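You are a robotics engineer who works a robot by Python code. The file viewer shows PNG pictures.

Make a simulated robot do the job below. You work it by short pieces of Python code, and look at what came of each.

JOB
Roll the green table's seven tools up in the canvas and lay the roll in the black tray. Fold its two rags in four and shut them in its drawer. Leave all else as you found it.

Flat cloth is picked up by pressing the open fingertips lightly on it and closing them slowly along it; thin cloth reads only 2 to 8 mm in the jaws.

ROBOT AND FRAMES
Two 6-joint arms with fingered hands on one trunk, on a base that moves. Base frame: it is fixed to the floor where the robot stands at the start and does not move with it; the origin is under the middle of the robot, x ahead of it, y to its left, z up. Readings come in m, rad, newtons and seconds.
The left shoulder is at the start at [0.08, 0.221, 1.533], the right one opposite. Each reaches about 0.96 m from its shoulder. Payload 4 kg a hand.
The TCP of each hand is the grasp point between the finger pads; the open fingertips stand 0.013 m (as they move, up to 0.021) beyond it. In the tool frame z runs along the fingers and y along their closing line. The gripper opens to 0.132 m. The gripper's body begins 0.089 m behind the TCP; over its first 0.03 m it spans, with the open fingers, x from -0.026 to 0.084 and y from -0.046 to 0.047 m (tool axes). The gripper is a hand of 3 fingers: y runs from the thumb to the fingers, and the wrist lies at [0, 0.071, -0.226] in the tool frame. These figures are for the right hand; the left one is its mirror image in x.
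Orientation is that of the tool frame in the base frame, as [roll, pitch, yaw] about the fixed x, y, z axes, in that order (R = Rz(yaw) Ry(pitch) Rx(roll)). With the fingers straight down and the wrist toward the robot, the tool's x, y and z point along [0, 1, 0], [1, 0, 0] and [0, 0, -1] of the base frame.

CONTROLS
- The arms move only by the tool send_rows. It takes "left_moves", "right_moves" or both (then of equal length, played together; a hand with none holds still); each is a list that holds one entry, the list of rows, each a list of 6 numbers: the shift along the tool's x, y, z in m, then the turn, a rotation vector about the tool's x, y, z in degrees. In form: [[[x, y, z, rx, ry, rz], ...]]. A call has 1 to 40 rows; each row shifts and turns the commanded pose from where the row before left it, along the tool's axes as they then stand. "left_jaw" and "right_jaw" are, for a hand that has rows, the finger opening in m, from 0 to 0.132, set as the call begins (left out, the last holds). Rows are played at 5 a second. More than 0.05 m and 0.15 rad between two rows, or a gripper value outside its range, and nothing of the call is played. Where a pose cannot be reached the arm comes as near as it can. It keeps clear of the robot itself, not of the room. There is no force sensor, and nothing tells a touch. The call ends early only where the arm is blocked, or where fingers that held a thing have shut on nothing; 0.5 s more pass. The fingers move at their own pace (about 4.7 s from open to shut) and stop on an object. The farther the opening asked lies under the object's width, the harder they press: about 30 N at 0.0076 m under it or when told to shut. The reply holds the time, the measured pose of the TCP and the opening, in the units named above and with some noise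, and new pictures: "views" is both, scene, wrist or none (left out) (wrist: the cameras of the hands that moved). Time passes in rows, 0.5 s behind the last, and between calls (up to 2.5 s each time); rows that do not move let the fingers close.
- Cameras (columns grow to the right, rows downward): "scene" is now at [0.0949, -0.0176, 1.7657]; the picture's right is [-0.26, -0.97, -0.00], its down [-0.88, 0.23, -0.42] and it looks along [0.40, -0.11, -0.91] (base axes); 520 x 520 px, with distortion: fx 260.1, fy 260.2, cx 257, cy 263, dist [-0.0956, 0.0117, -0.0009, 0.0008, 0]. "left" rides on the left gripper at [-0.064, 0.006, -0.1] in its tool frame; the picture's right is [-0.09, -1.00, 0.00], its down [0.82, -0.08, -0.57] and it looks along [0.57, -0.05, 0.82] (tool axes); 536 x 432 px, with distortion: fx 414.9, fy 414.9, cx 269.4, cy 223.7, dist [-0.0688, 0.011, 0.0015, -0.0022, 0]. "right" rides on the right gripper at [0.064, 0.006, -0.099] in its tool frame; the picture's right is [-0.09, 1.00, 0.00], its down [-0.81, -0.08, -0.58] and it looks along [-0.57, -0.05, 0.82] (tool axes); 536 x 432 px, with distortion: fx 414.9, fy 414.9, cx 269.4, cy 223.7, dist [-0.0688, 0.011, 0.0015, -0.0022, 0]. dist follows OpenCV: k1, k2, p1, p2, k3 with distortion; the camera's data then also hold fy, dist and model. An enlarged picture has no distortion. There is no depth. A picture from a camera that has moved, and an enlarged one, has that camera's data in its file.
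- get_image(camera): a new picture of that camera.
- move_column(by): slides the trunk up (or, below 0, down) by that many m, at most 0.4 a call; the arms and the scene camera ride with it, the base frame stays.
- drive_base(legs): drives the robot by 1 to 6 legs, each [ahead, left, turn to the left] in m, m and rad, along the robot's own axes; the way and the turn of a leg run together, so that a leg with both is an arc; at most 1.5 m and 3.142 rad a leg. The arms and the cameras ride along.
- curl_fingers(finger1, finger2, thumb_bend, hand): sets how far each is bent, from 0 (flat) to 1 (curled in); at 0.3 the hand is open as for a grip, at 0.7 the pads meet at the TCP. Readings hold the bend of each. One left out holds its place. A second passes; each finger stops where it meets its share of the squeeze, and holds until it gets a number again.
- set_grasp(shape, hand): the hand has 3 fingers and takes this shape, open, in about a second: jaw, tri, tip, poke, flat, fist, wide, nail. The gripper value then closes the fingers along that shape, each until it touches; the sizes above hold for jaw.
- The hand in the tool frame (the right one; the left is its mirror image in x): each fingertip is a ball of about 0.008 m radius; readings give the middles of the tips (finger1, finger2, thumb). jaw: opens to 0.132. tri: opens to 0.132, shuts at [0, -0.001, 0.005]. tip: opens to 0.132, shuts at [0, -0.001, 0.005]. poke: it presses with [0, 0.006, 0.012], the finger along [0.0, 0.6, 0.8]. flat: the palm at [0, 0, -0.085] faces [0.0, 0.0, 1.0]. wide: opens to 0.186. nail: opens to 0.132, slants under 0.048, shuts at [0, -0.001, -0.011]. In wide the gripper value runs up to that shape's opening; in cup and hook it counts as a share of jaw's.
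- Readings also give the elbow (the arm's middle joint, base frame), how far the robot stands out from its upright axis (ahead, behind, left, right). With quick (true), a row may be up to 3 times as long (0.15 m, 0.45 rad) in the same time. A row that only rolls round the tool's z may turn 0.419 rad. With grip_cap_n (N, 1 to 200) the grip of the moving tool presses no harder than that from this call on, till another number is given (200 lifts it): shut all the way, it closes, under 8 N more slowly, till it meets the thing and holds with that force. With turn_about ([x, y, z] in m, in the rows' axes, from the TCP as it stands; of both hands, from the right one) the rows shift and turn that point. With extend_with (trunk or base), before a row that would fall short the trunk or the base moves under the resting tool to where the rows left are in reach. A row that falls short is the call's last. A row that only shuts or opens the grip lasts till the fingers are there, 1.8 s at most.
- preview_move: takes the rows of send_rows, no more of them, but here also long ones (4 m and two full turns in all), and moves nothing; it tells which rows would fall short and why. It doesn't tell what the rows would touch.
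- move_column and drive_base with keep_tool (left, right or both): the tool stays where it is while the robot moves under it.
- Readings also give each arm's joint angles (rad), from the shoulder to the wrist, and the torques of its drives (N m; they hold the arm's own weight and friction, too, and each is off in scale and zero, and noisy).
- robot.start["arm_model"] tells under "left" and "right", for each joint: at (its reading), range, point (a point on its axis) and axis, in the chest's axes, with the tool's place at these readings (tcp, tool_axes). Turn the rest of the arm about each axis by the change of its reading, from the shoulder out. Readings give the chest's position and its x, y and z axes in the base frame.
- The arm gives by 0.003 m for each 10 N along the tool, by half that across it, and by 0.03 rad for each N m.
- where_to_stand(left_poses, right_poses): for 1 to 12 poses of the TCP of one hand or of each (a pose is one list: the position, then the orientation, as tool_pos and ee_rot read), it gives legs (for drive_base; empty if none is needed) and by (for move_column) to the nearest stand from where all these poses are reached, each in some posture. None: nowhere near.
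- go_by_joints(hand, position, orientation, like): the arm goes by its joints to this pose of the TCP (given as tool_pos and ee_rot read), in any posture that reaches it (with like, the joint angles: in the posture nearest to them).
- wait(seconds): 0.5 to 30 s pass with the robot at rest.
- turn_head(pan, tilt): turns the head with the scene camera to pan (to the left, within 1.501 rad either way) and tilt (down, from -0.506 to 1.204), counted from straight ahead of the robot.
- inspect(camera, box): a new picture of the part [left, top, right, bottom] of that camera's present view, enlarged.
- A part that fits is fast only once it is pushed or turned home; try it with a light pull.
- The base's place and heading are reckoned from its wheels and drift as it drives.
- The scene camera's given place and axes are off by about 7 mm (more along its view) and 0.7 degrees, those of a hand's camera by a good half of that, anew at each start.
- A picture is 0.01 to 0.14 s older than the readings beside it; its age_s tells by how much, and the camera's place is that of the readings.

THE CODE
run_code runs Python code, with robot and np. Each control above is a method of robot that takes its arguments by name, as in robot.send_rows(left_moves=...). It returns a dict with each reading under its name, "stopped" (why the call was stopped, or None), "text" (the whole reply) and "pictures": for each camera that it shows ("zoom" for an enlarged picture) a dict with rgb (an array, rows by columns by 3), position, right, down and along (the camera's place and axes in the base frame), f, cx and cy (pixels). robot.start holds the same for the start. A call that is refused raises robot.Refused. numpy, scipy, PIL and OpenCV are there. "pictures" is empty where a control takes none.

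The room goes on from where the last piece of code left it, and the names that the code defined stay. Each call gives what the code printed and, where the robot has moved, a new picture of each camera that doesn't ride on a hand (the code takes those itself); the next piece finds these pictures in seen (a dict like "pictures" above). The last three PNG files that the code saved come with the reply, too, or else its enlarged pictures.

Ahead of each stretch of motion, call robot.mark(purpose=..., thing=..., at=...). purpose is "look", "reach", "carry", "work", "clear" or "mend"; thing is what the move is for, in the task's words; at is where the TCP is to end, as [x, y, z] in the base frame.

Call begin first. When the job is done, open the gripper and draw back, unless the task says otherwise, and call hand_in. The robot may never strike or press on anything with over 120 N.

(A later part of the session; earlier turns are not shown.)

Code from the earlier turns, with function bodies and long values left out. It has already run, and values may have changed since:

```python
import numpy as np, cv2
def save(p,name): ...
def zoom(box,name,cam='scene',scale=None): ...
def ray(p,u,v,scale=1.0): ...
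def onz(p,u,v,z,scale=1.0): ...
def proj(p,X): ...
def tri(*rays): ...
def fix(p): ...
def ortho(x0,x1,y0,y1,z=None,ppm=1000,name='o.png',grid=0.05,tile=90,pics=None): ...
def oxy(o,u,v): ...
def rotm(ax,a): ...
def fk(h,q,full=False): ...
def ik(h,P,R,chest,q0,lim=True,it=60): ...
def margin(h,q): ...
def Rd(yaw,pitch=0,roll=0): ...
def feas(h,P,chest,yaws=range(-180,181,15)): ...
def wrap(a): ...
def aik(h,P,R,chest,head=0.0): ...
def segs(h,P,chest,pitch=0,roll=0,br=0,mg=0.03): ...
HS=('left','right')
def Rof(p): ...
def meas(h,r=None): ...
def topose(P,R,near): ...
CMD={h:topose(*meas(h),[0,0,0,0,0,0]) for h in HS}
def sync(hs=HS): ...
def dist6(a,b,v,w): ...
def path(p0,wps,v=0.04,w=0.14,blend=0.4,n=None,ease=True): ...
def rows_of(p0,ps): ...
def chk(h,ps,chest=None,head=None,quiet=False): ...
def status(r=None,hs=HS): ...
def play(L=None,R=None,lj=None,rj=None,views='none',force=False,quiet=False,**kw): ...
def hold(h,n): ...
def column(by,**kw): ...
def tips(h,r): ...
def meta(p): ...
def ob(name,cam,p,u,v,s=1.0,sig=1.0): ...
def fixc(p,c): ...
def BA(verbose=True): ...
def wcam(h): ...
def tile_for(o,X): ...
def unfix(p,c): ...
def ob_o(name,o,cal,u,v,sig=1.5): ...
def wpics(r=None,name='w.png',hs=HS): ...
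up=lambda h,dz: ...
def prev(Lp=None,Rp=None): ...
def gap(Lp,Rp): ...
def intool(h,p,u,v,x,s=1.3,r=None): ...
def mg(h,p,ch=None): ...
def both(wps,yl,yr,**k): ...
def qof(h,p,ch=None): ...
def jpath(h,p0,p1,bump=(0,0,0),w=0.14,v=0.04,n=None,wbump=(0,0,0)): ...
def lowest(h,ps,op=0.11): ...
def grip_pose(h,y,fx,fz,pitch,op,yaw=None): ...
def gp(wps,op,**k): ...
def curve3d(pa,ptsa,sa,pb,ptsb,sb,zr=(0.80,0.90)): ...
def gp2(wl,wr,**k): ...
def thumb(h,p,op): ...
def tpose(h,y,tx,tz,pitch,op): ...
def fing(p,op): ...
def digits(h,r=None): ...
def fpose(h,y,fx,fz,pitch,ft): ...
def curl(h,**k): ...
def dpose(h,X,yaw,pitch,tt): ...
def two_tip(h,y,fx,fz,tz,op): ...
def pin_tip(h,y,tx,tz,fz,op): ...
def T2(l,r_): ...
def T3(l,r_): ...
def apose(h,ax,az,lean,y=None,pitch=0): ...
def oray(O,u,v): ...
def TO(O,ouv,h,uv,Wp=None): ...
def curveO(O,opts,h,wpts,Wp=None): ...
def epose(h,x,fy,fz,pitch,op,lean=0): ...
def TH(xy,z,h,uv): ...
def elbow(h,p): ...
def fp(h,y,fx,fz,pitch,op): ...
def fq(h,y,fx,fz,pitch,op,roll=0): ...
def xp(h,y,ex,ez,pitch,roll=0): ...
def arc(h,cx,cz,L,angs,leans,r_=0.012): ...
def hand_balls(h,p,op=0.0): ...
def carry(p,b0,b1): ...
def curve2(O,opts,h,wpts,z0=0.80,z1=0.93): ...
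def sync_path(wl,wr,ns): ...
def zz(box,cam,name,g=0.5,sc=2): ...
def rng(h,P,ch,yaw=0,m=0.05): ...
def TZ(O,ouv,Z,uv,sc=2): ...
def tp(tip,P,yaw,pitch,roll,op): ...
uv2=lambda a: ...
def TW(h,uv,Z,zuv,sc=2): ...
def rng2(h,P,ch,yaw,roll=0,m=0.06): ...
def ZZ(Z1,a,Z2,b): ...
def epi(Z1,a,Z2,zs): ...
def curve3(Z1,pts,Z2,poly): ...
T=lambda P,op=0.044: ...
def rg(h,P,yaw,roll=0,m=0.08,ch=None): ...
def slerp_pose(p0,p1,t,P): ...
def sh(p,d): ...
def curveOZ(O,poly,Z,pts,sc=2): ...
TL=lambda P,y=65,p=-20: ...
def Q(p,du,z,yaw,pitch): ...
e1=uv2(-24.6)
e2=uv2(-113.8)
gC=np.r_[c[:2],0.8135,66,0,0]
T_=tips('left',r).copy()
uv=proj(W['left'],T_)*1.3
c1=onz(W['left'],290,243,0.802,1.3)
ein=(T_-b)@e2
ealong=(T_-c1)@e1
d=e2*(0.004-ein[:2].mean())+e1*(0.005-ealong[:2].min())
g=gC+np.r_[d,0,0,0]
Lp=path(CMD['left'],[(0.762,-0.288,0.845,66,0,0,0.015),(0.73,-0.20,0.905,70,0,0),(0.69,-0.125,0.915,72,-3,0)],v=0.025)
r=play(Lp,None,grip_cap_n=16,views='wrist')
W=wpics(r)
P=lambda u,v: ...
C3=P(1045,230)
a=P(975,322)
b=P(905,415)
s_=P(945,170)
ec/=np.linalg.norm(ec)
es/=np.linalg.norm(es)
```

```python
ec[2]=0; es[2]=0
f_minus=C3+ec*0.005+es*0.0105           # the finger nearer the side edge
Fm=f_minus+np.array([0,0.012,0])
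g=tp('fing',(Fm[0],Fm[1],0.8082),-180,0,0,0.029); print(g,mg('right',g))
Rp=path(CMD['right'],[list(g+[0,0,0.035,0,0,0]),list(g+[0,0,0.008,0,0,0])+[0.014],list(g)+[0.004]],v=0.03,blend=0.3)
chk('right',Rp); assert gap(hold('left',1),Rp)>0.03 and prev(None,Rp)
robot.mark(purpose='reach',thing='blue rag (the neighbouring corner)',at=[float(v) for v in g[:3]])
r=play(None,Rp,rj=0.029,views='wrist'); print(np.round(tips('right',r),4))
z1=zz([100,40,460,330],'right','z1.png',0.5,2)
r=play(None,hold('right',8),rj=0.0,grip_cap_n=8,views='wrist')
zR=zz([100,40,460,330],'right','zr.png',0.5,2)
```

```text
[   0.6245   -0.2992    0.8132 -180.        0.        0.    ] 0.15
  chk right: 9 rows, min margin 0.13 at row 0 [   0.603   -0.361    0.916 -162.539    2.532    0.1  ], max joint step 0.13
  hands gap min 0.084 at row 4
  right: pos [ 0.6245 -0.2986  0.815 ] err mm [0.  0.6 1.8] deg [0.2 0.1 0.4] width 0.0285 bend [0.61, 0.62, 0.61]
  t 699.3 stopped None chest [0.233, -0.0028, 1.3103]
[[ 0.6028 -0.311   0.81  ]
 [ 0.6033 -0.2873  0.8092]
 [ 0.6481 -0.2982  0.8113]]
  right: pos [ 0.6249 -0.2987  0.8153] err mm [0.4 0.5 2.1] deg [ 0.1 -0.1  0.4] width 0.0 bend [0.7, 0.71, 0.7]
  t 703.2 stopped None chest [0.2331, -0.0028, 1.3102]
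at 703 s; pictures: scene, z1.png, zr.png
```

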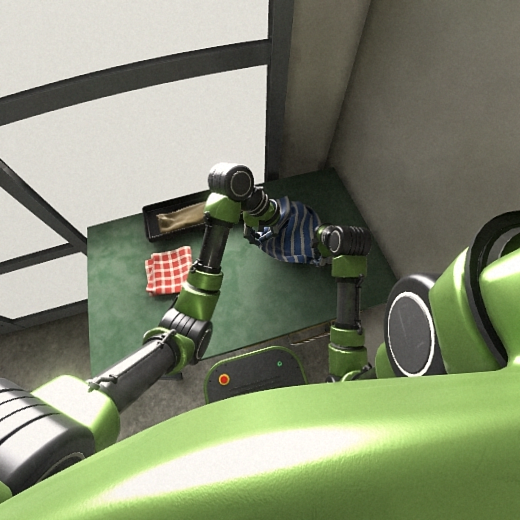

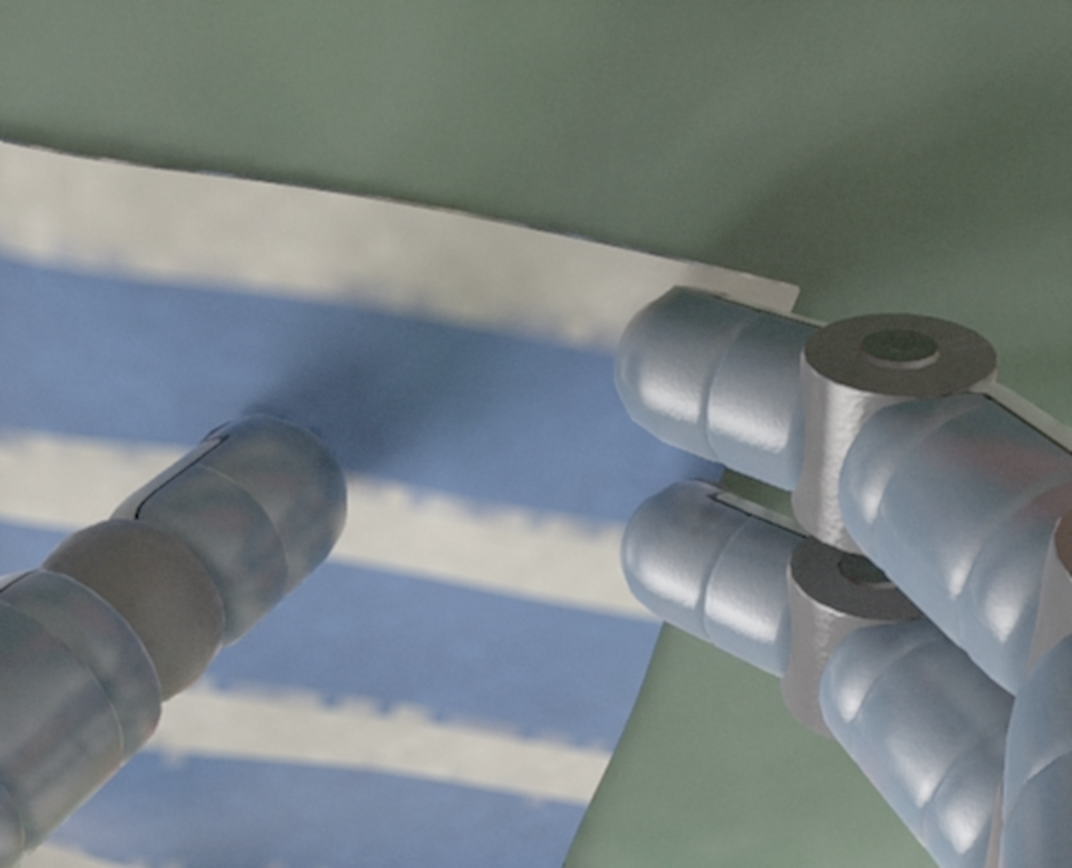

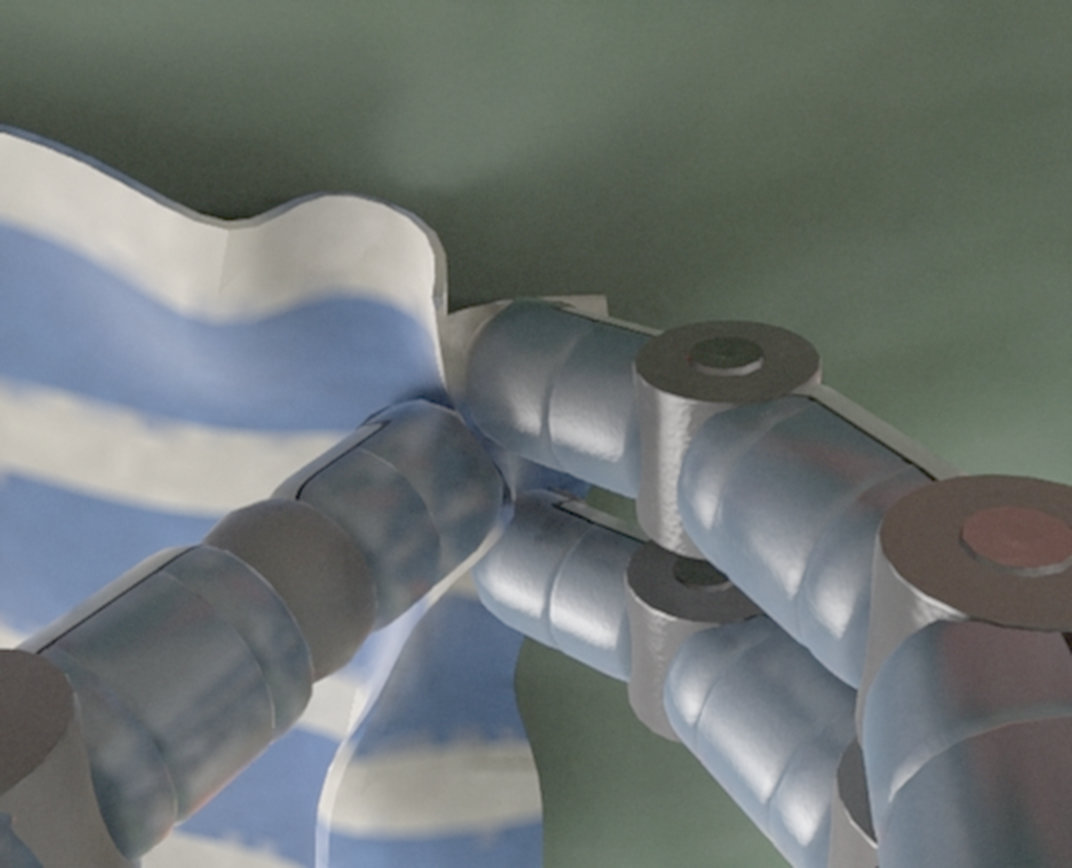

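```python
for cz in (1.50,1.55,1.58):
    ch=np.array([0.233,-0.002,cz]); print(cz)
    for x,z in [(0.58,1.10),(0.66,1.0),(0.78,0.90),(0.68,0.88),(0.61,0.817)]:
        print('  ',x,z,'L',[(ro,rg('left',(x,-0.025,z),90,ro,ch=ch)) for ro in (0,-20)],'R',[(y,rg('right',(x,-0.253,z),y,ch=ch)) for y in (-160,-170)])
```

```text
1.5
   0.58 1.1 L [(0, [[-5, 80]]), (-20, [[-25, 80]])] R [(-160, [[45, 80]]), (-170, [[50, 80]])]
   0.66 1.0 L [(0, [[-50, 80]]), (-20, [[-80, 80]])] R [(-160, [[-40, 80]]), (-170, [[-20, 80]])]
   0.78 0.9 L [(0, [[-50, 55]]), (-20, [[-65, 70]])] R [(-160, [[-50, 80]]), (-170, [[-25, 80]])]
   0.68 0.88 L [(0, [[-60, 70]]), (-20, [[-75, 80]])] R [(-160, [[-65, 80]]), (-170, [[-30, 80]])]
   0.61 0.817 L [(0, [[-60, 65]]), (-20, [[-65, 70]])] R [(-160, [[-65, 75]]), (-170, [[-35, 75]])]
1.55
   0.58 1.1 L [(0, [[-20, 80]]), (-20, [[-40, 80]])] R [(-160, [[-20, 0], [20, 80]]), (-170, [[-25, -5], [30, 80]])]
   0.66 1.0 L [(0, [[-75, 80]]), (-20, [[-80, 80]])] R [(-160, [[-80, -80], [-60, 80]]), (-170, [[-25, 80]])]
   0.78 0.9 L [(0, [[-40, 45]]), (-20, [[-55, 55]])] R [(-160, [[-40, 75]]), (-170, [[-30, 75]])]
   0.68 0.88 L [(0, [[-50, 60]]), (-20, [[-65, 65]])] R [(-160, [[-60, 75]]), (-170, [[-30, 80]])]
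   0.61 0.817 L [(0, [[-50, 50]]), (-20, [[-55, 55]])] R [(-160, [[-60, 65]]), (-170, [[-35, 65]])]
1.58
   0.58 1.1 L [(0, [[-30, 80]]), (-20, [[-50, 80]])] R [(-160, [[-30, 80]]), (-170, [[-30, 80]])]
   0.66 1.0 L [(0, [[-70, 80]]), (-20, [[-80, 80]])] R [(-160, [[-75, 80]]), (-170, [[-30, 80]])]
   0.78 0.9 L [(0, [[-30, 35]]), (-20, [[-45, 50]])] R [(-160, [[-35, 65]]), (-170, [[-30, 70]])]
   0.68 0.88 L [(0, [[-45, 50]]), (-20, [[-55, 60]])] R [(-160, [[-55, 70]]), (-170, [[-30, 70]])]
   0.61 0.817 L [(0, [[-40, 45]]), (-20, [[-50, 50]])] R [(-160, [[-50, 55]]), (-170, [[-35, 60]])]
at 703 s; pictures: none, as the robot has not moved
```

```python
wl=[(0.66,-0.09,0.895,80,0,0),(0.595,-0.025,0.855,90,0,-5)]
wr=[(0.618,-0.288,0.835,-176,0,0),(0.595,-0.251,0.843,-165,-3,0)]
Lp,Rp=sync_path(wl,wr,[3,4])
print([round(np.linalg.norm(a[:3]-b[:3]),3) for a,b in zip(Lp,Rp)])
chk('left',Lp); chk('right',Rp); assert gap(Lp,Rp)>0.02 and prev(Lp,Rp)
robot.mark(purpose='work',thing='blue rag (spread it between the hands)',at=[0.595,-0.251,1.098])
r=play(Lp,Rp,grip_cap_n=16)
c0={h:CMD[h].copy() for h in HS}
r=column(0.255)
W=wpics()
zS=zz([200,230,330,360],'scene','z.png',0.7,2)
```

```text
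[np.float64(0.21), np.float64(0.21), np.float64(0.211), np.float64(0.213), np.float64(0.216), np.float64(0.221), np.float64(0.226)]
  chk left: 7 rows, min margin 0.16 at row 0 [ 0.68  -0.113  0.908 74.667 -2.     0.   ], max joint step 0.09
  chk right: 7 rows, min margin 0.16 at row 0 [   0.622   -0.295    0.82  -178.667    0.       0.   ], max joint step 0.03
  hands gap min 0.090 at row 0
  left: pos [ 0.5946 -0.024   0.8549] err mm [-0.4  1.  -0.1] deg [ 0.  -0.2 -0.3] width 0.0 bend [0.72, 0.72, 0.71]
  right: pos [ 0.5949 -0.2505  0.8431] err mm [-0.1  0.5  0.1] deg [0.1 0.  0.1] width 0.0 bend [0.71, 0.71, 0.7]
  t 707.9 stopped None chest [0.2328, -0.0026, 1.3102]
  left: pos [ 0.5951 -0.0243  1.109 ] err mm [0. 0. 0.] deg [ 0. -0. -0.] width 0.0 bend [0.72, 0.72, 0.71]
  right: pos [ 0.5947 -0.2508  1.0978] err mm [0. 0. 0.] deg [-0. -0. -0.] width 0.0 bend [0.71, 0.71, 0.7]
  t 711.6 stopped None chest [0.2328, -0.0025, 1.5644]
at 712 s; pictures: scene, w.png, z.png
```

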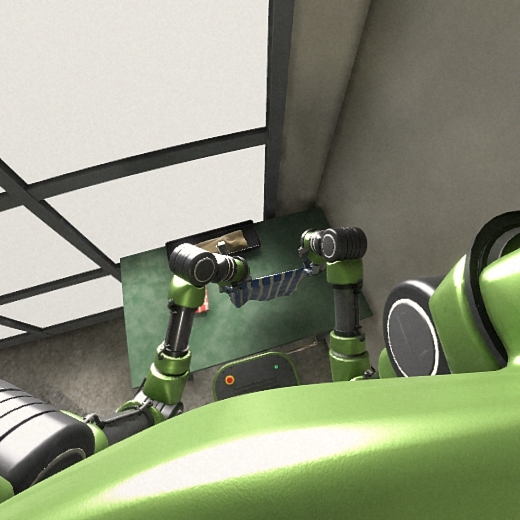

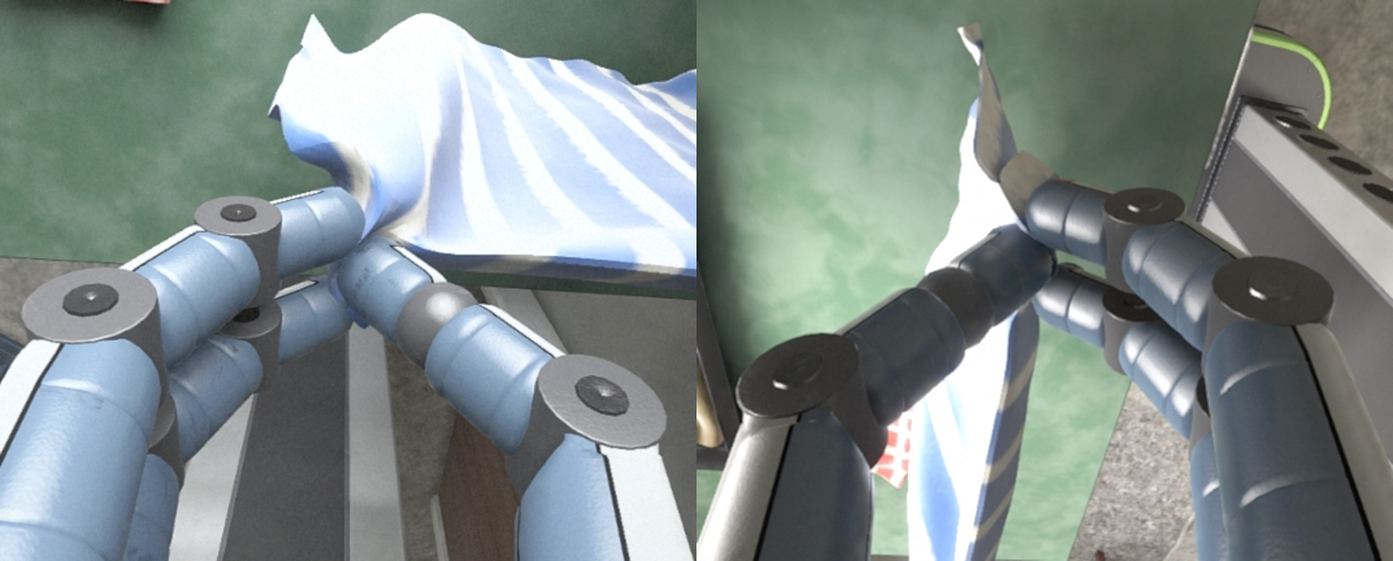

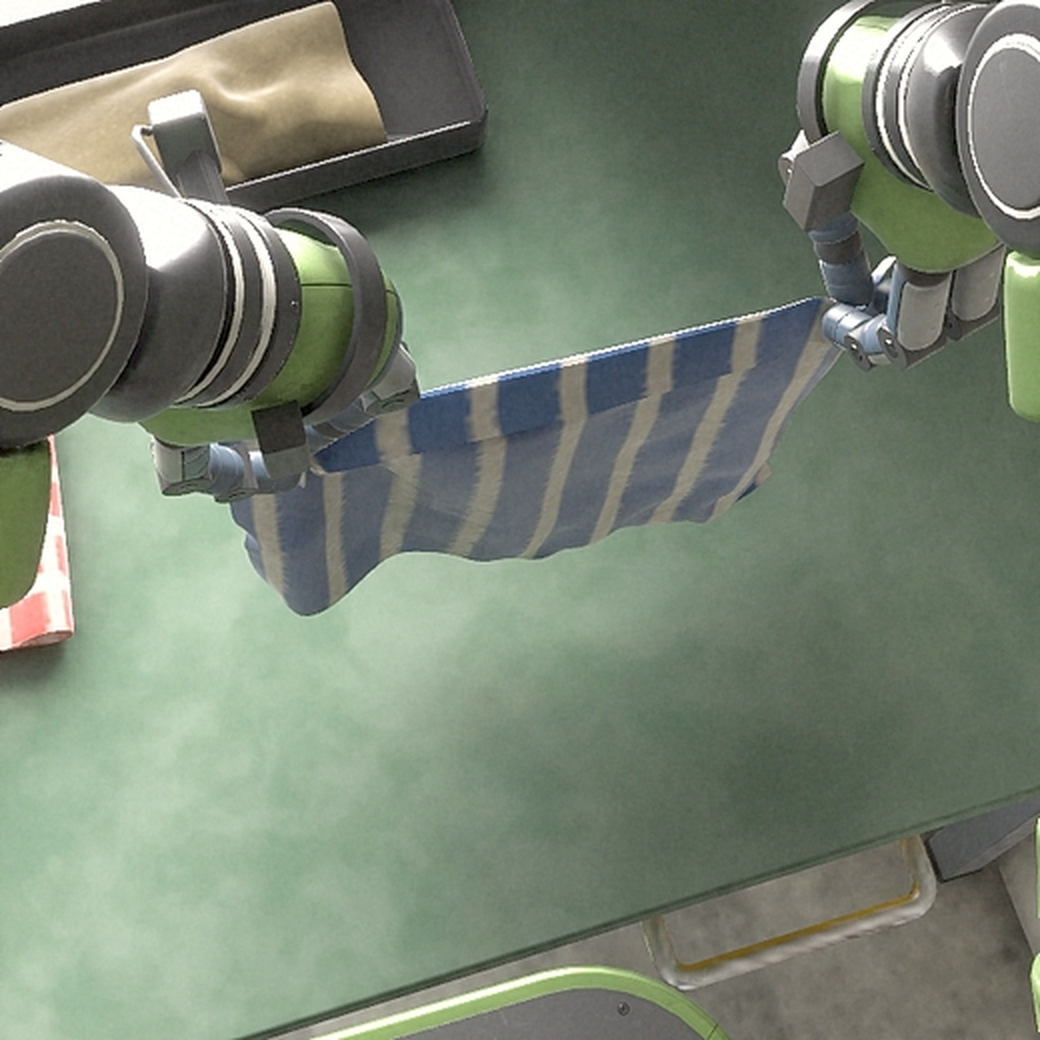

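```python
wl=[(0.565,-0.022,1.10,94,0,-8),(0.552,-0.021,1.075,96,0,-8),(0.585,-0.020,1.03,96,0,-8),(0.69,-0.020,0.945,96,0,-12),(0.775,-0.020,0.897,96,0,-16)]
wr=[(0.565,-0.251,1.089,-165,0,0),(0.552,-0.251,1.064,-165,0,0),(0.585,-0.251,1.019,-165,2,0),(0.69,-0.251,0.934,-165,6,0),(0.775,-0.251,0.886,-165,10,0)]
Lp,Rp=sync_path(wl,wr,[2,1,2,5,5])
chk('left',Lp); chk('right',Rp); assert gap(Lp,Rp)>0.02 and prev(Lp,Rp)
robot.mark(purpose='work',thing='blue rag (lay it flat)',at=[0.775,-0.251,0.886])
r=play(Lp,Rp,views='wrist')
W=wpics(r)
O=ortho(0.52,0.84,-0.36,0.10,z=0.802,ppm=2200,tile=60)
```

```text
chk left: 15 rows, min margin 0.28 at row 1 [ 0.565 -0.022  1.1   94.     0.    -8.   ], max joint step 0.10
  chk right: 15 rows, min margin 0.12 at row 1 [   0.565   -0.251    1.089 -165.       0.       0.   ], max joint step 0.10
  hands gap min 0.136 at row 0
  left: pos [ 0.7744 -0.0199  0.8975] err mm [-0.6  0.1  0.5] deg [-0.2  0.1  0.2] width 0.0 bend [0.72, 0.72, 0.71]
  right: pos [ 0.7751 -0.2505  0.8865] err mm [0.1 0.5 0.5] deg [-0.1  0.2  0.2] width 0.0 bend [0.71, 0.71, 0.7]
  t 718.2 stopped None chest [0.2347, -0.0029, 1.5644]
at 718 s; pictures: scene, w.png, o.png
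```

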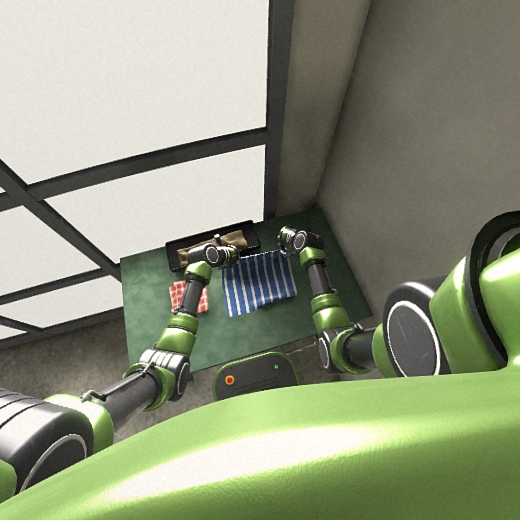

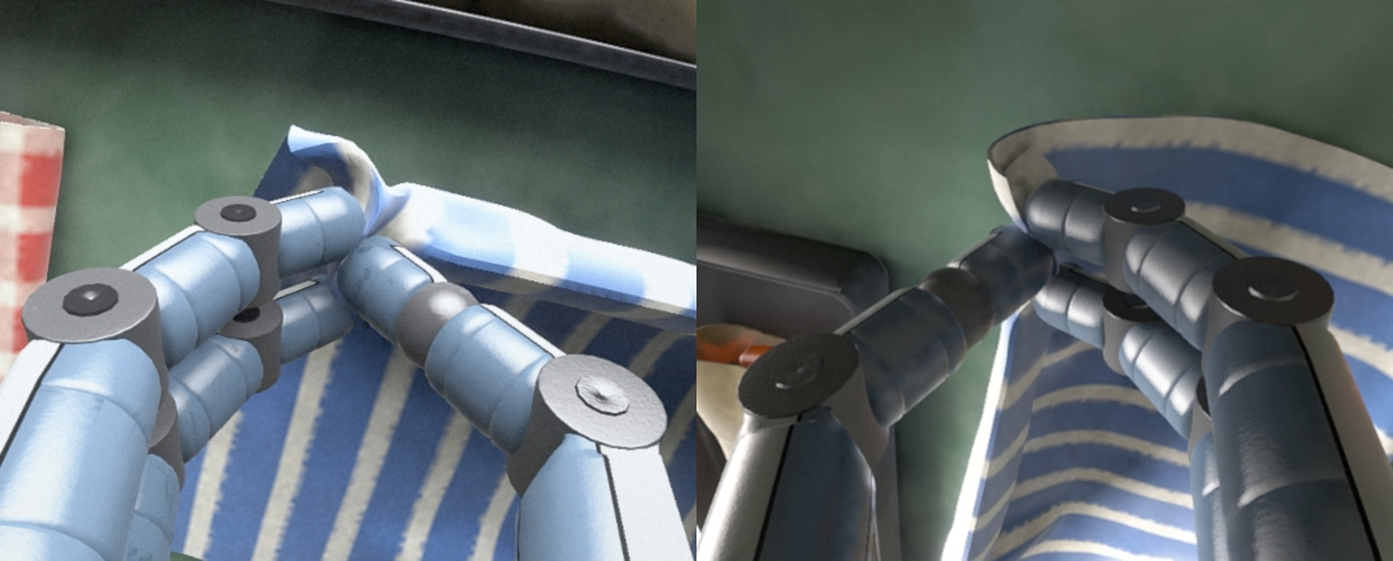

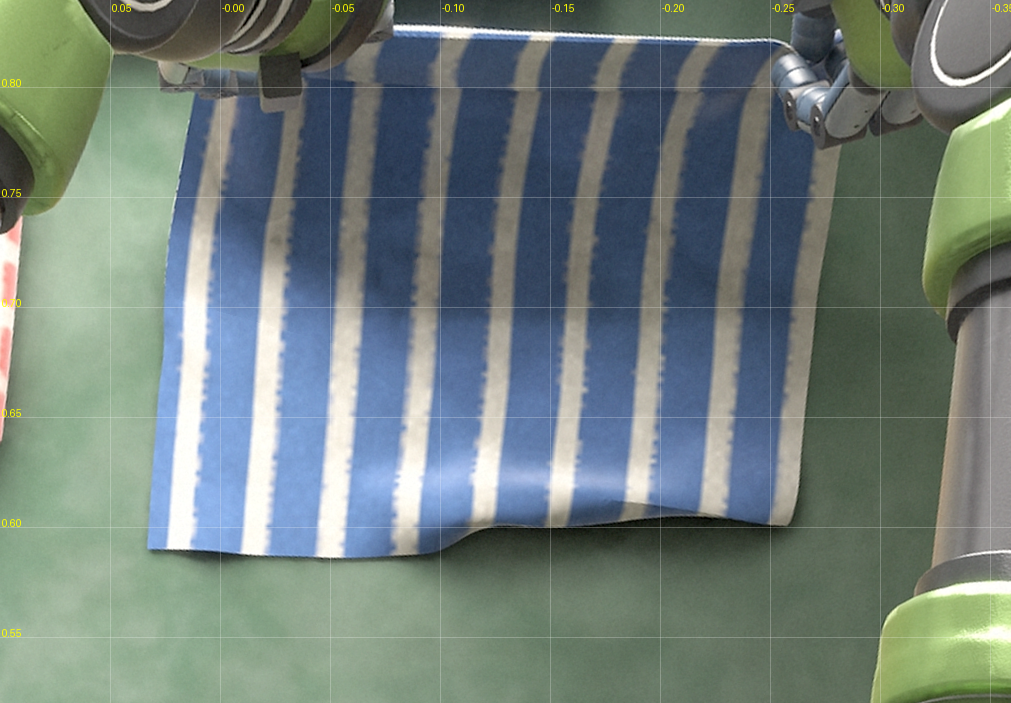

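```python
wl=[(0.70,-0.020,0.985,96,0,-12),(0.60,-0.020,1.085,96,0,-8),(0.54,-0.020,1.108,96,0,-6)]
wr=[(0.70,-0.251,0.974,-165,6,0),(0.60,-0.251,1.074,-165,0,0),(0.54,-0.251,1.097,-163,-6,0)]
Lp,Rp=sync_path(wl,wr,[3,4,3])
chk('left',Lp); chk('right',Rp); print(rg('right',(0.54,-0.251,1.097),-163),rg('right',(0.54,-0.251,1.097),-150)); print(gap(Lp,Rp),prev(Lp,Rp))
```

```text
chk left: 10 rows, min margin 0.22 at row 9 [ 0.54  -0.02   1.108 96.     0.    -6.   ], max joint step 0.16
  chk right: 10 rows, min margin 0.07 at row 9 [   0.54    -0.251    1.097 -163.      -6.       0.   ], max joint step 0.16
[[-25, -10], [25, 65]] [[-25, -10], [15, 60]]
  hands gap min 0.136 at row 9
0.13618317186443046 True
at 718 s; pictures: scene
```

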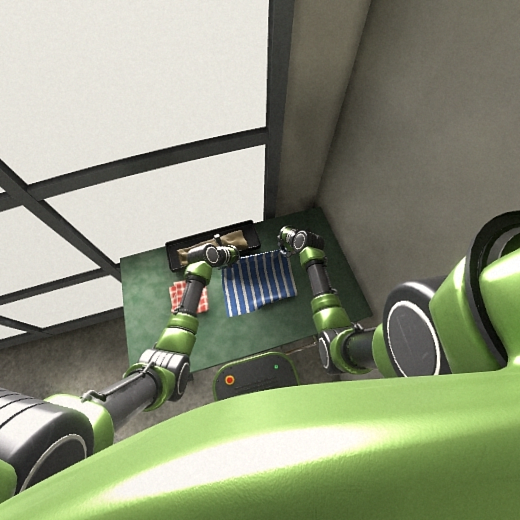

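```python
wr[-1]=(0.54,-0.251,1.097,-163,-12,0); wr[-2]=(0.60,-0.251,1.074,-165,-4,0)
Lp,Rp=sync_path(wl,wr,[3,4,3]); assert prev(Lp,Rp)
robot.mark(purpose='mend',thing='blue rag (lift so the curled edge drops straight)',at=[0.54,-0.251,1.097])
r=play(Lp,Rp,views='wrist')
W=wpics(r)
zS=zz([210,260,320,370],'scene','z.png',0.7,2)
```

```text
left: pos [ 0.5399 -0.021   1.109 ] err mm [-0.1 -1.   1. ] deg [-0.2 -0.  -0. ] width 0.0 bend [0.72, 0.72, 0.71]
  right: pos [ 0.5394 -0.2511  1.0968] err mm [-0.6 -0.1 -0.2] deg [-0.1  0.2  0.1] width 0.0 bend [0.71, 0.71, 0.7]
  t 721.7 stopped None chest [0.2324, -0.0024, 1.5644]
at 722 s; pictures: scene, w.png, z.png
```

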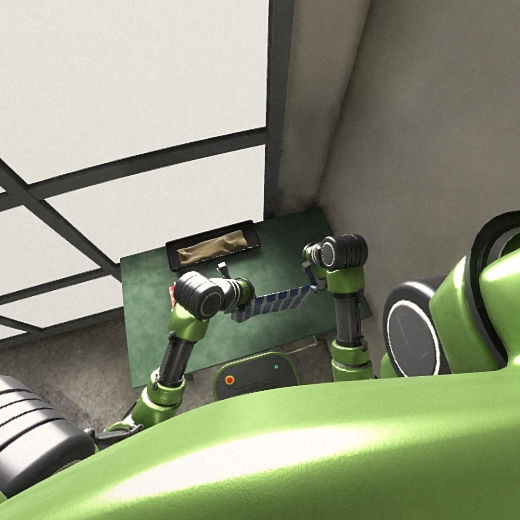

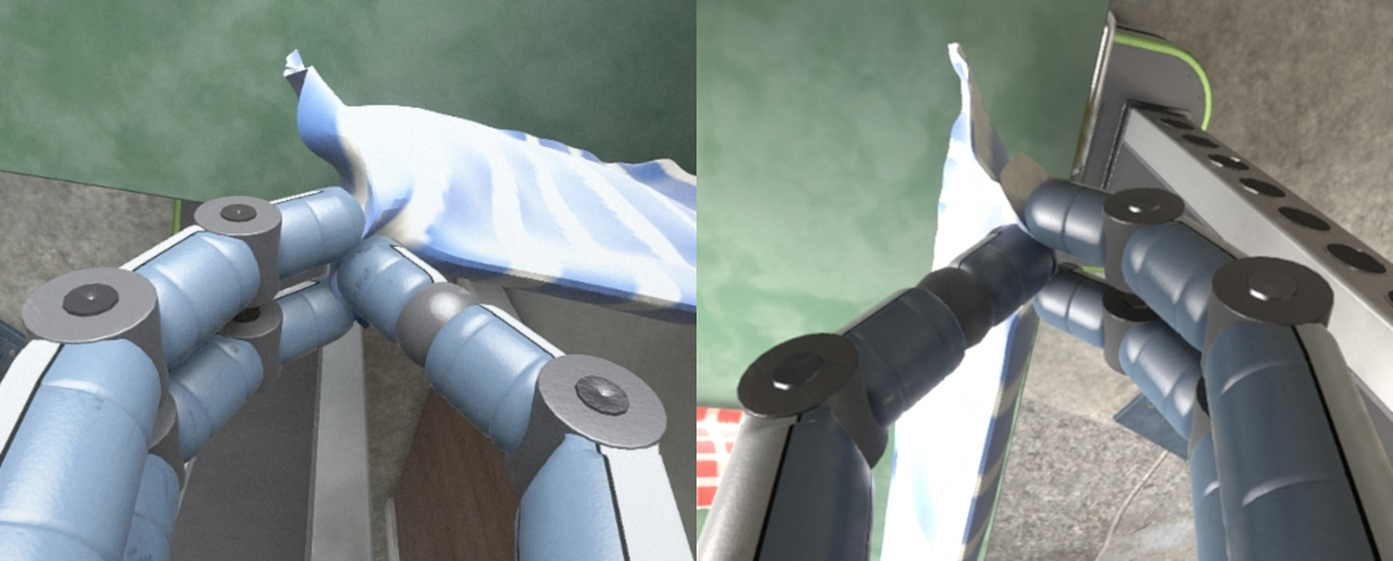

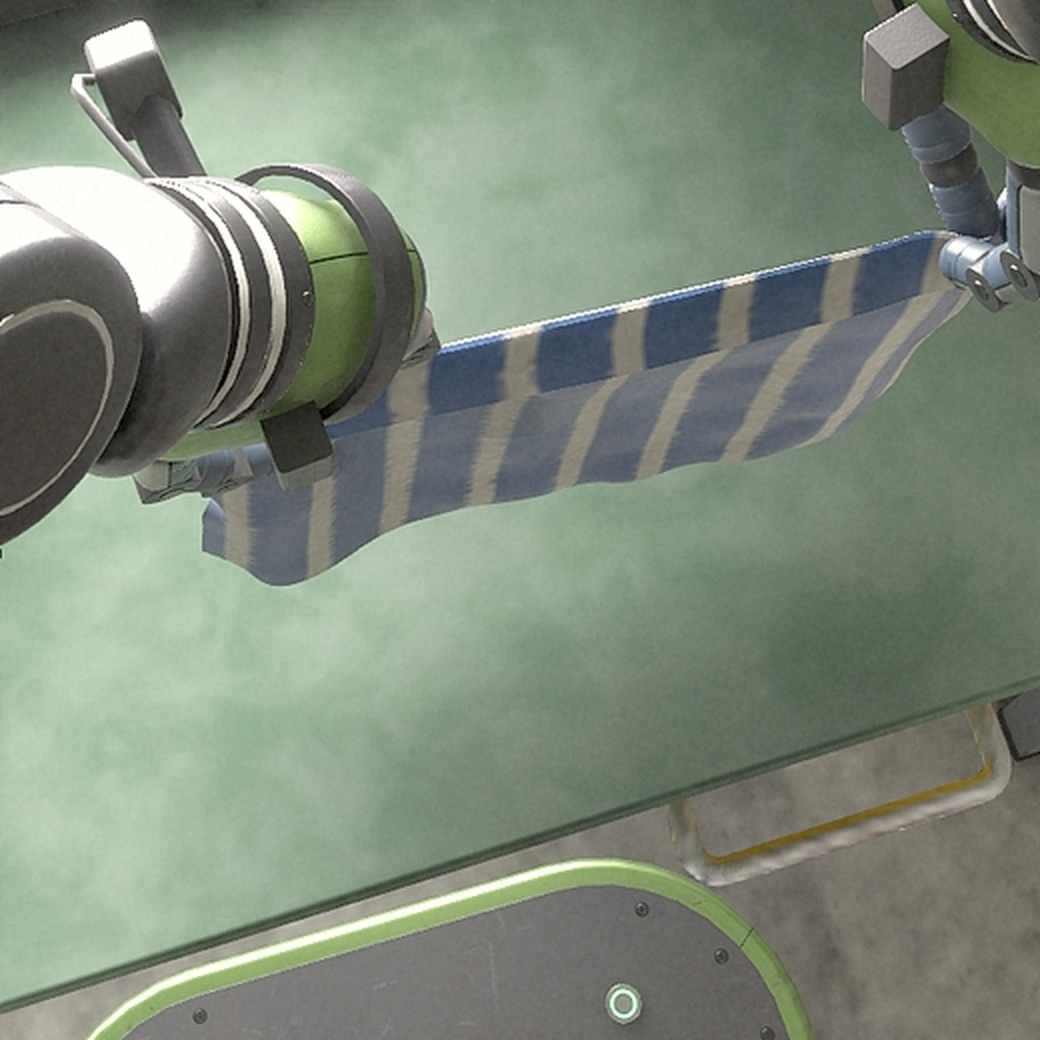

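```python
wl=[(0.535,-0.020,1.082,96,0,-6),(0.56,-0.020,1.066,96,0,-7),(0.605,-0.020,1.045,96,0,-8),(0.665,-0.020,1.0,96,0,-10),(0.772,-0.020,0.900,96,0,-16)]
wr=[(0.535,-0.251,1.071,-163,-12,0),(0.56,-0.251,1.055,-164,-8,0),(0.605,-0.251,1.034,-165,-3,0),(0.665,-0.251,0.989,-165,3,0),(0.772,-0.251,0.889,-165,10,0)]
Lp,Rp=sync_path(wl,wr,[2,2,3,3,5])
chk('left',Lp); chk('right',Rp); assert gap(Lp,Rp)>0.02 and prev(Lp,Rp)
robot.mark(purpose='work',thing='blue rag (lay it flat)',at=[0.772,-0.251,0.889])
r=play(Lp,Rp,views='wrist')
W=wpics(r)
O=ortho(0.52,0.84,-0.36,0.10,z=0.802,ppm=2200,tile=60)
```

```text
chk left: 15 rows, min margin 0.25 at row 0 [ 0.538 -0.02   1.095 96.     0.    -6.   ], max joint step 0.13
  chk right: 15 rows, min margin 0.14 at row 0 [   0.538   -0.251    1.084 -163.     -12.       0.   ], max joint step 0.13
  hands gap min 0.133 at row 0
  left: pos [ 0.7723 -0.0201  0.8996] err mm [ 0.3 -0.1 -0.4] deg [-0.   0.1  0.2] width 0.0 bend [0.72, 0.72, 0.71]
  right: pos [ 0.772  -0.2508  0.8882] err mm [ 0.   0.2 -0.8] deg [-0.   0.1  0.2] width 0.0 bend [0.71, 0.71, 0.7]
  t 728.8 stopped None chest [0.2347, -0.0027, 1.5644]
at 729 s; pictures: scene, w.png, o.png
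```

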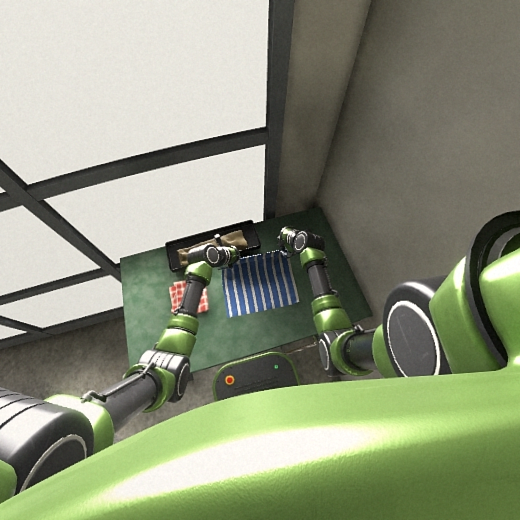

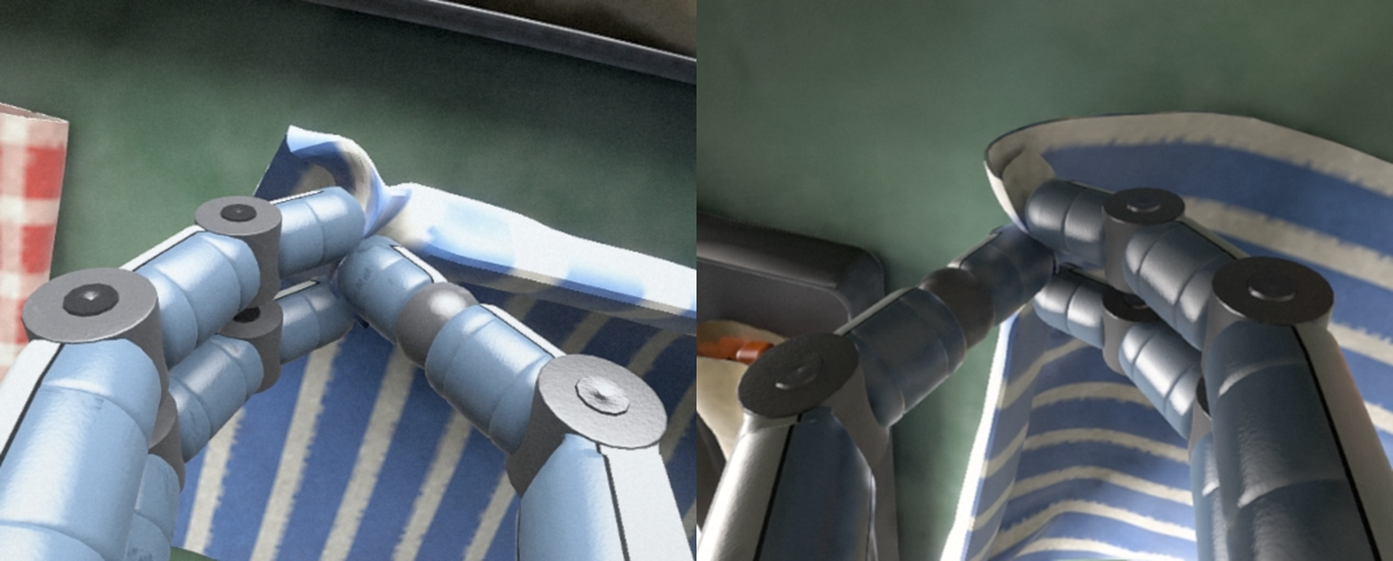

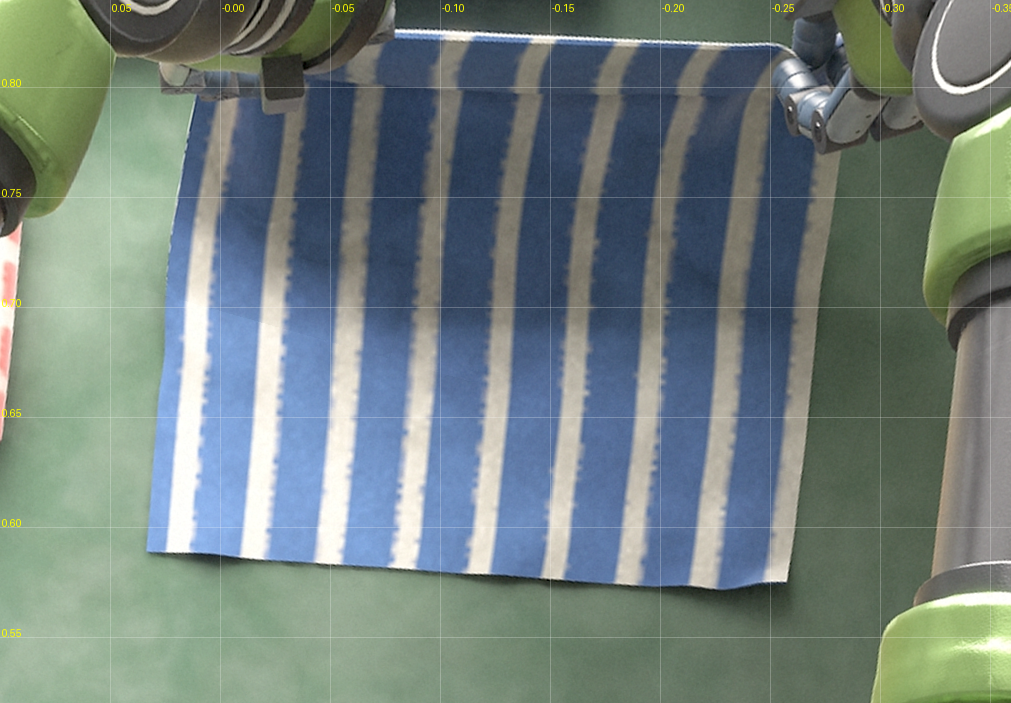

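```python
print(CMD)
ortho(0.45,0.95,-0.40,0.30)
```

```text
{'left': array([  0.772,  -0.02 ,   0.9  ,  96.   ,   0.   , -16.   ]), 'right': array([   0.772,   -0.251,    0.889, -165.   ,   10.   ,    0.   ])}
at 729 s; pictures: o.png
```

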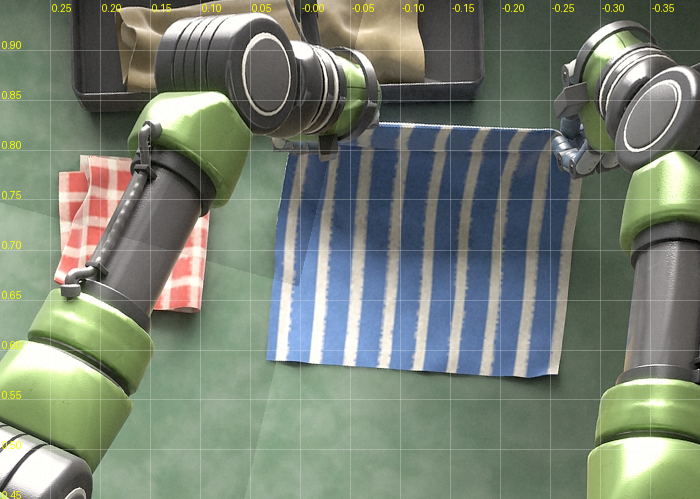

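```python
wpics()
```

```text
at 729 s; pictures: w.png
```

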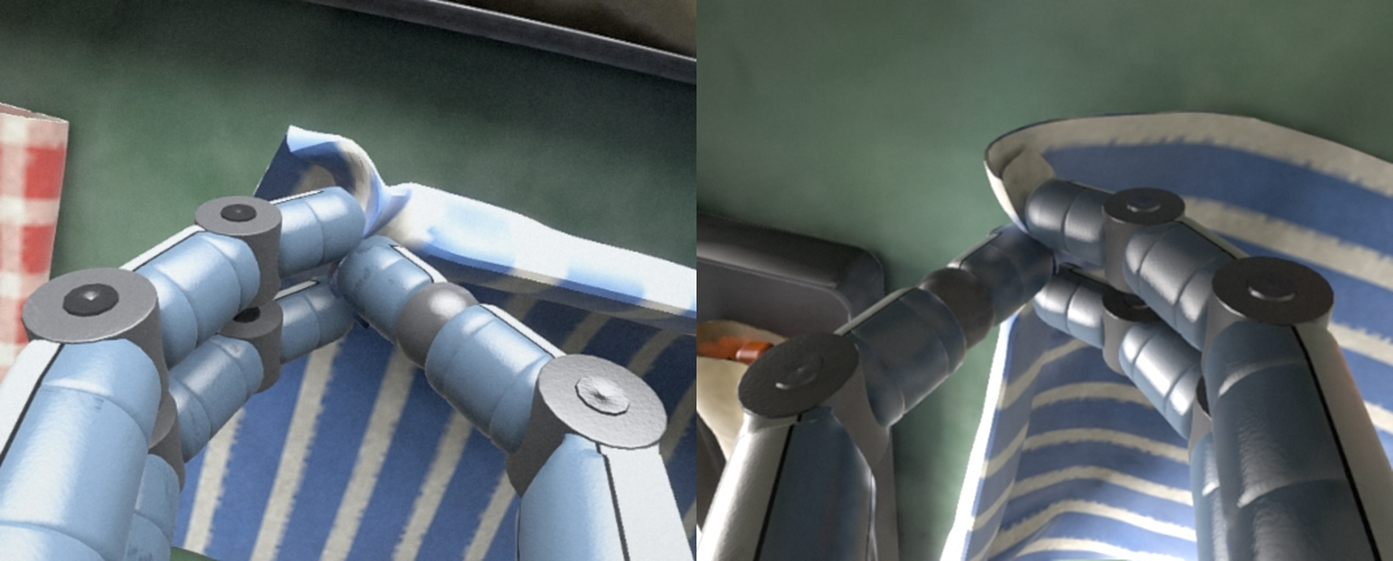

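```python
for P in [(0.725,-0.016,0.905),(0.66,-0.01,0.875),(0.606,-0.005,0.82)]:
    print('L',P,[(y,r,round(mg('left',(*P,y,0,r)) or -9,2)) for y in (86,96) for r in (-16,-8,0,8)])
for P in [(0.725,-0.247,0.895),(0.66,-0.24,0.87),(0.612,-0.236,0.82)]:
    print('R',P,[(y,rg('right',P,y)) for y in (-165,-175,-184)])
wl=[(0.73,-0.016,0.905,94,0,-12),(0.68,-0.012,0.893,92,0,-8),(0.64,-0.008,0.862,90,0,-4),(0.618,-0.006,0.838,88,0,0)]
wr=[(0.73,-0.247,0.892,-167,6,0),(0.68,-0.243,0.882,-169,3,0),(0.642,-0.239,0.856,-171,0,0),(0.622,-0.237,0.836,-172,0,0)]
Lp,Rp=sync_path(wl,wr,[3,3,3,3])
gap(Lp,Rp); print(prev(Lp,Rp)); chk('left',Lp); chk('right',Rp)
```

```text
L (0.725, -0.016, 0.905) [(86, -16, 0.94), (86, -8, 0.82), (86, 0, 0.71), (86, 8, 0.63), (96, -16, 1.06), (96, -8, 0.93), (96, 0, 0.82), (96, 8, 0.73)]
L (0.66, -0.01, 0.875) [(86, -16, 1.04), (86, -8, 0.9), (86, 0, 0.78), (86, 8, 0.68), (96, -16, 1.03), (96, -8, 1.02), (96, 0, 0.9), (96, 8, 0.79)]
L (0.606, -0.005, 0.82) [(86, -16, 0.97), (86, -8, 1.04), (86, 0, 0.94), (86, 8, 0.82), (96, -16, 0.96), (96, -8, 1.02), (96, 0, 1.06), (96, 8, 0.93)]
R (0.725, -0.247, 0.895) [(-165, [[-50, 75]]), (-175, [[0, 65]]), (-184, [[30, 30]])]
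R (0.66, -0.24, 0.87) [(-165, [[-45, 75]]), (-175, [[0, 75]]), (-184, [[25, 30]])]
R (0.612, -0.236, 0.82) [(-165, [[-40, 60]]), (-175, [[-5, 65]]), (-184, [[15, 20]])]
  hands gap min 0.141 at row 5
True
  chk left: 12 rows, min margin 0.91 at row 11 [ 0.618 -0.006  0.838 88.     0.     0.   ], max joint step 0.04
  chk right: 12 rows, min margin 0.27 at row 11 [   0.622   -0.237    0.836 -172.       0.       0.   ], max joint step 0.05
at 729 s; pictures: scene
```

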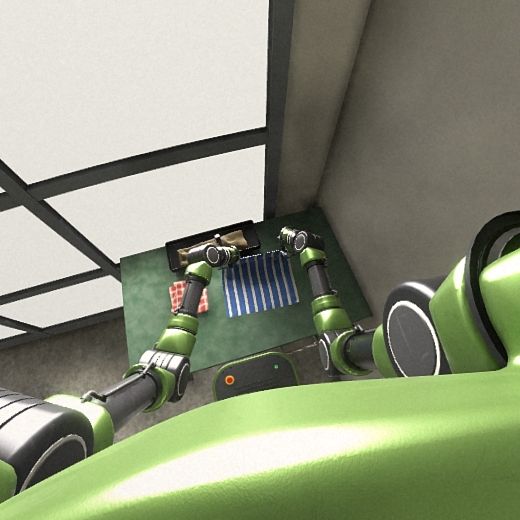

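```python
robot.mark(purpose='work',thing='blue rag',at=[0.612,-0.12,0.82])
assert gap(Lp,Rp)>0.015 and prev(Lp,Rp)
r=play(Lp,Rp,views='wrist',grip_cap_n=16)
wpics(r)
o=ortho(0.50,0.85,-0.36,0.14,ppm=1600)
```

```text
hands gap min 0.141 at row 5
  left: pos [ 0.6179 -0.0063  0.8385] err mm [-0.1 -0.3  0.5] deg [-0.2  0.   0.1] width 0.0 bend [0.72, 0.72, 0.71]
  right: pos [ 0.6218 -0.2362  0.8353] err mm [-0.2  0.8 -0.7] deg [0.1 0.  0. ] width 0.0 bend [0.71, 0.71, 0.7]
  t 731.8 stopped None chest [0.2328, -0.0024, 1.5644]
at 732 s; pictures: scene, w.png, o.png
```

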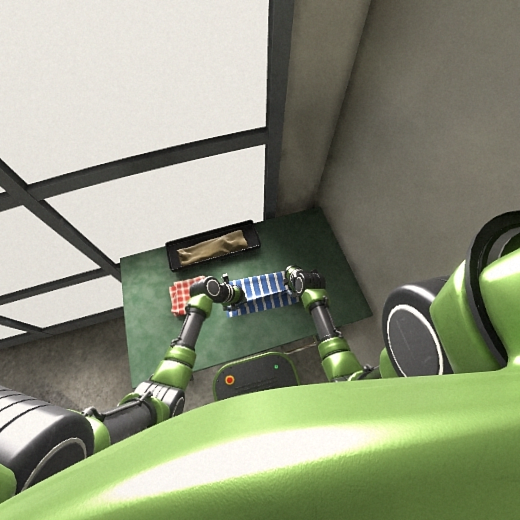

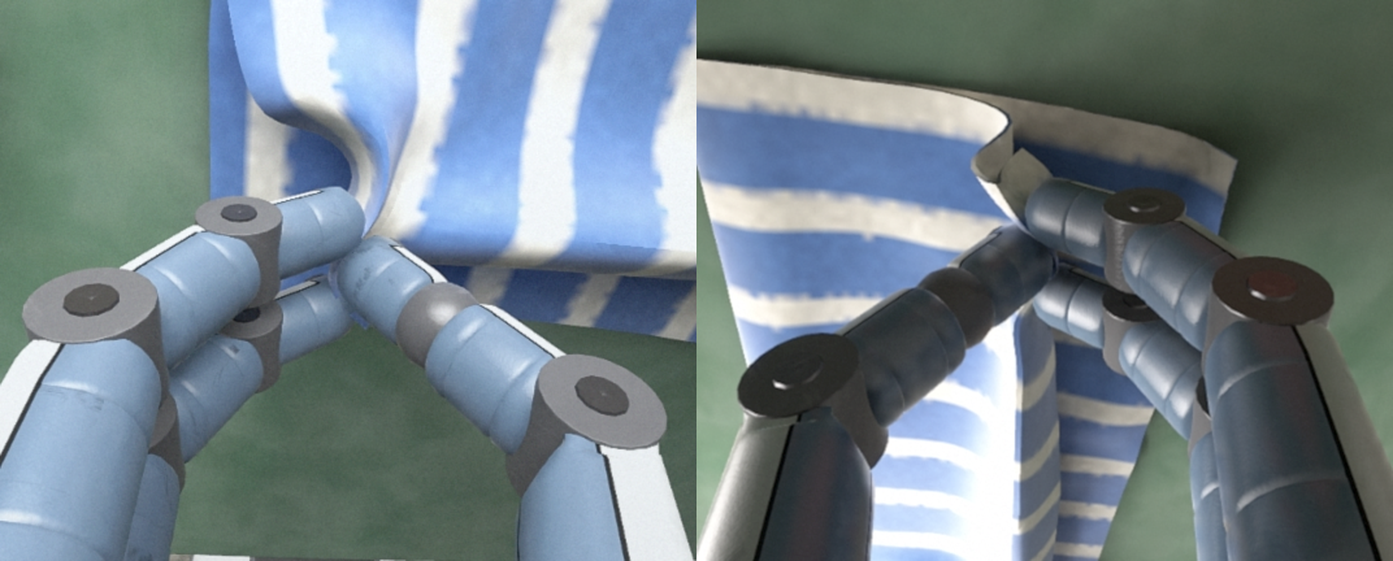

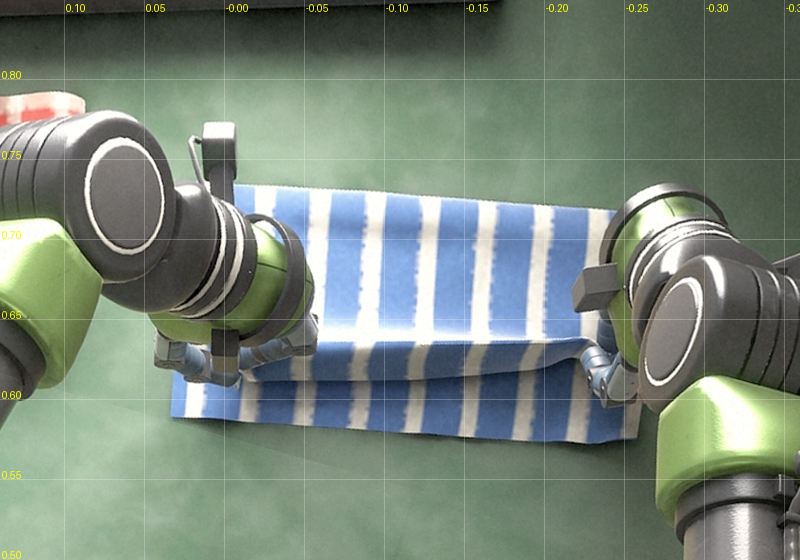

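```python
wl=[(0.604,-0.006,0.836,88,0,0),(0.606,-0.006,0.821,88,0,0)]
wr=[(0.613,-0.237,0.835,-174,0,0),(0.617,-0.237,0.820,-174,0,0)]
Lp,Rp=sync_path(wl,wr,[2,3])
assert gap(Lp,Rp)>0.015 and prev(Lp,Rp)
r=play(Lp,Rp,views='wrist')
wpics(r)
o=ortho(0.52,0.78,-0.33,0.10,ppm=2200,tile=70)
```

```text
hands gap min 0.141 at row 0
  left: pos [ 0.606  -0.0066  0.8213] err mm [ 0.  -0.6  0.3] deg [-0.2  0.   0.1] width 0.0 bend [0.72, 0.72, 0.71]
  right: pos [ 0.6168 -0.2369  0.8201] err mm [-0.2  0.1  0.1] deg [0.1 0.1 0.1] width 0.0 bend [0.71, 0.71, 0.7]
  t 736.5 stopped None chest [0.2329, -0.0024, 1.5644]
at 737 s; pictures: scene, w.png, o.png
```

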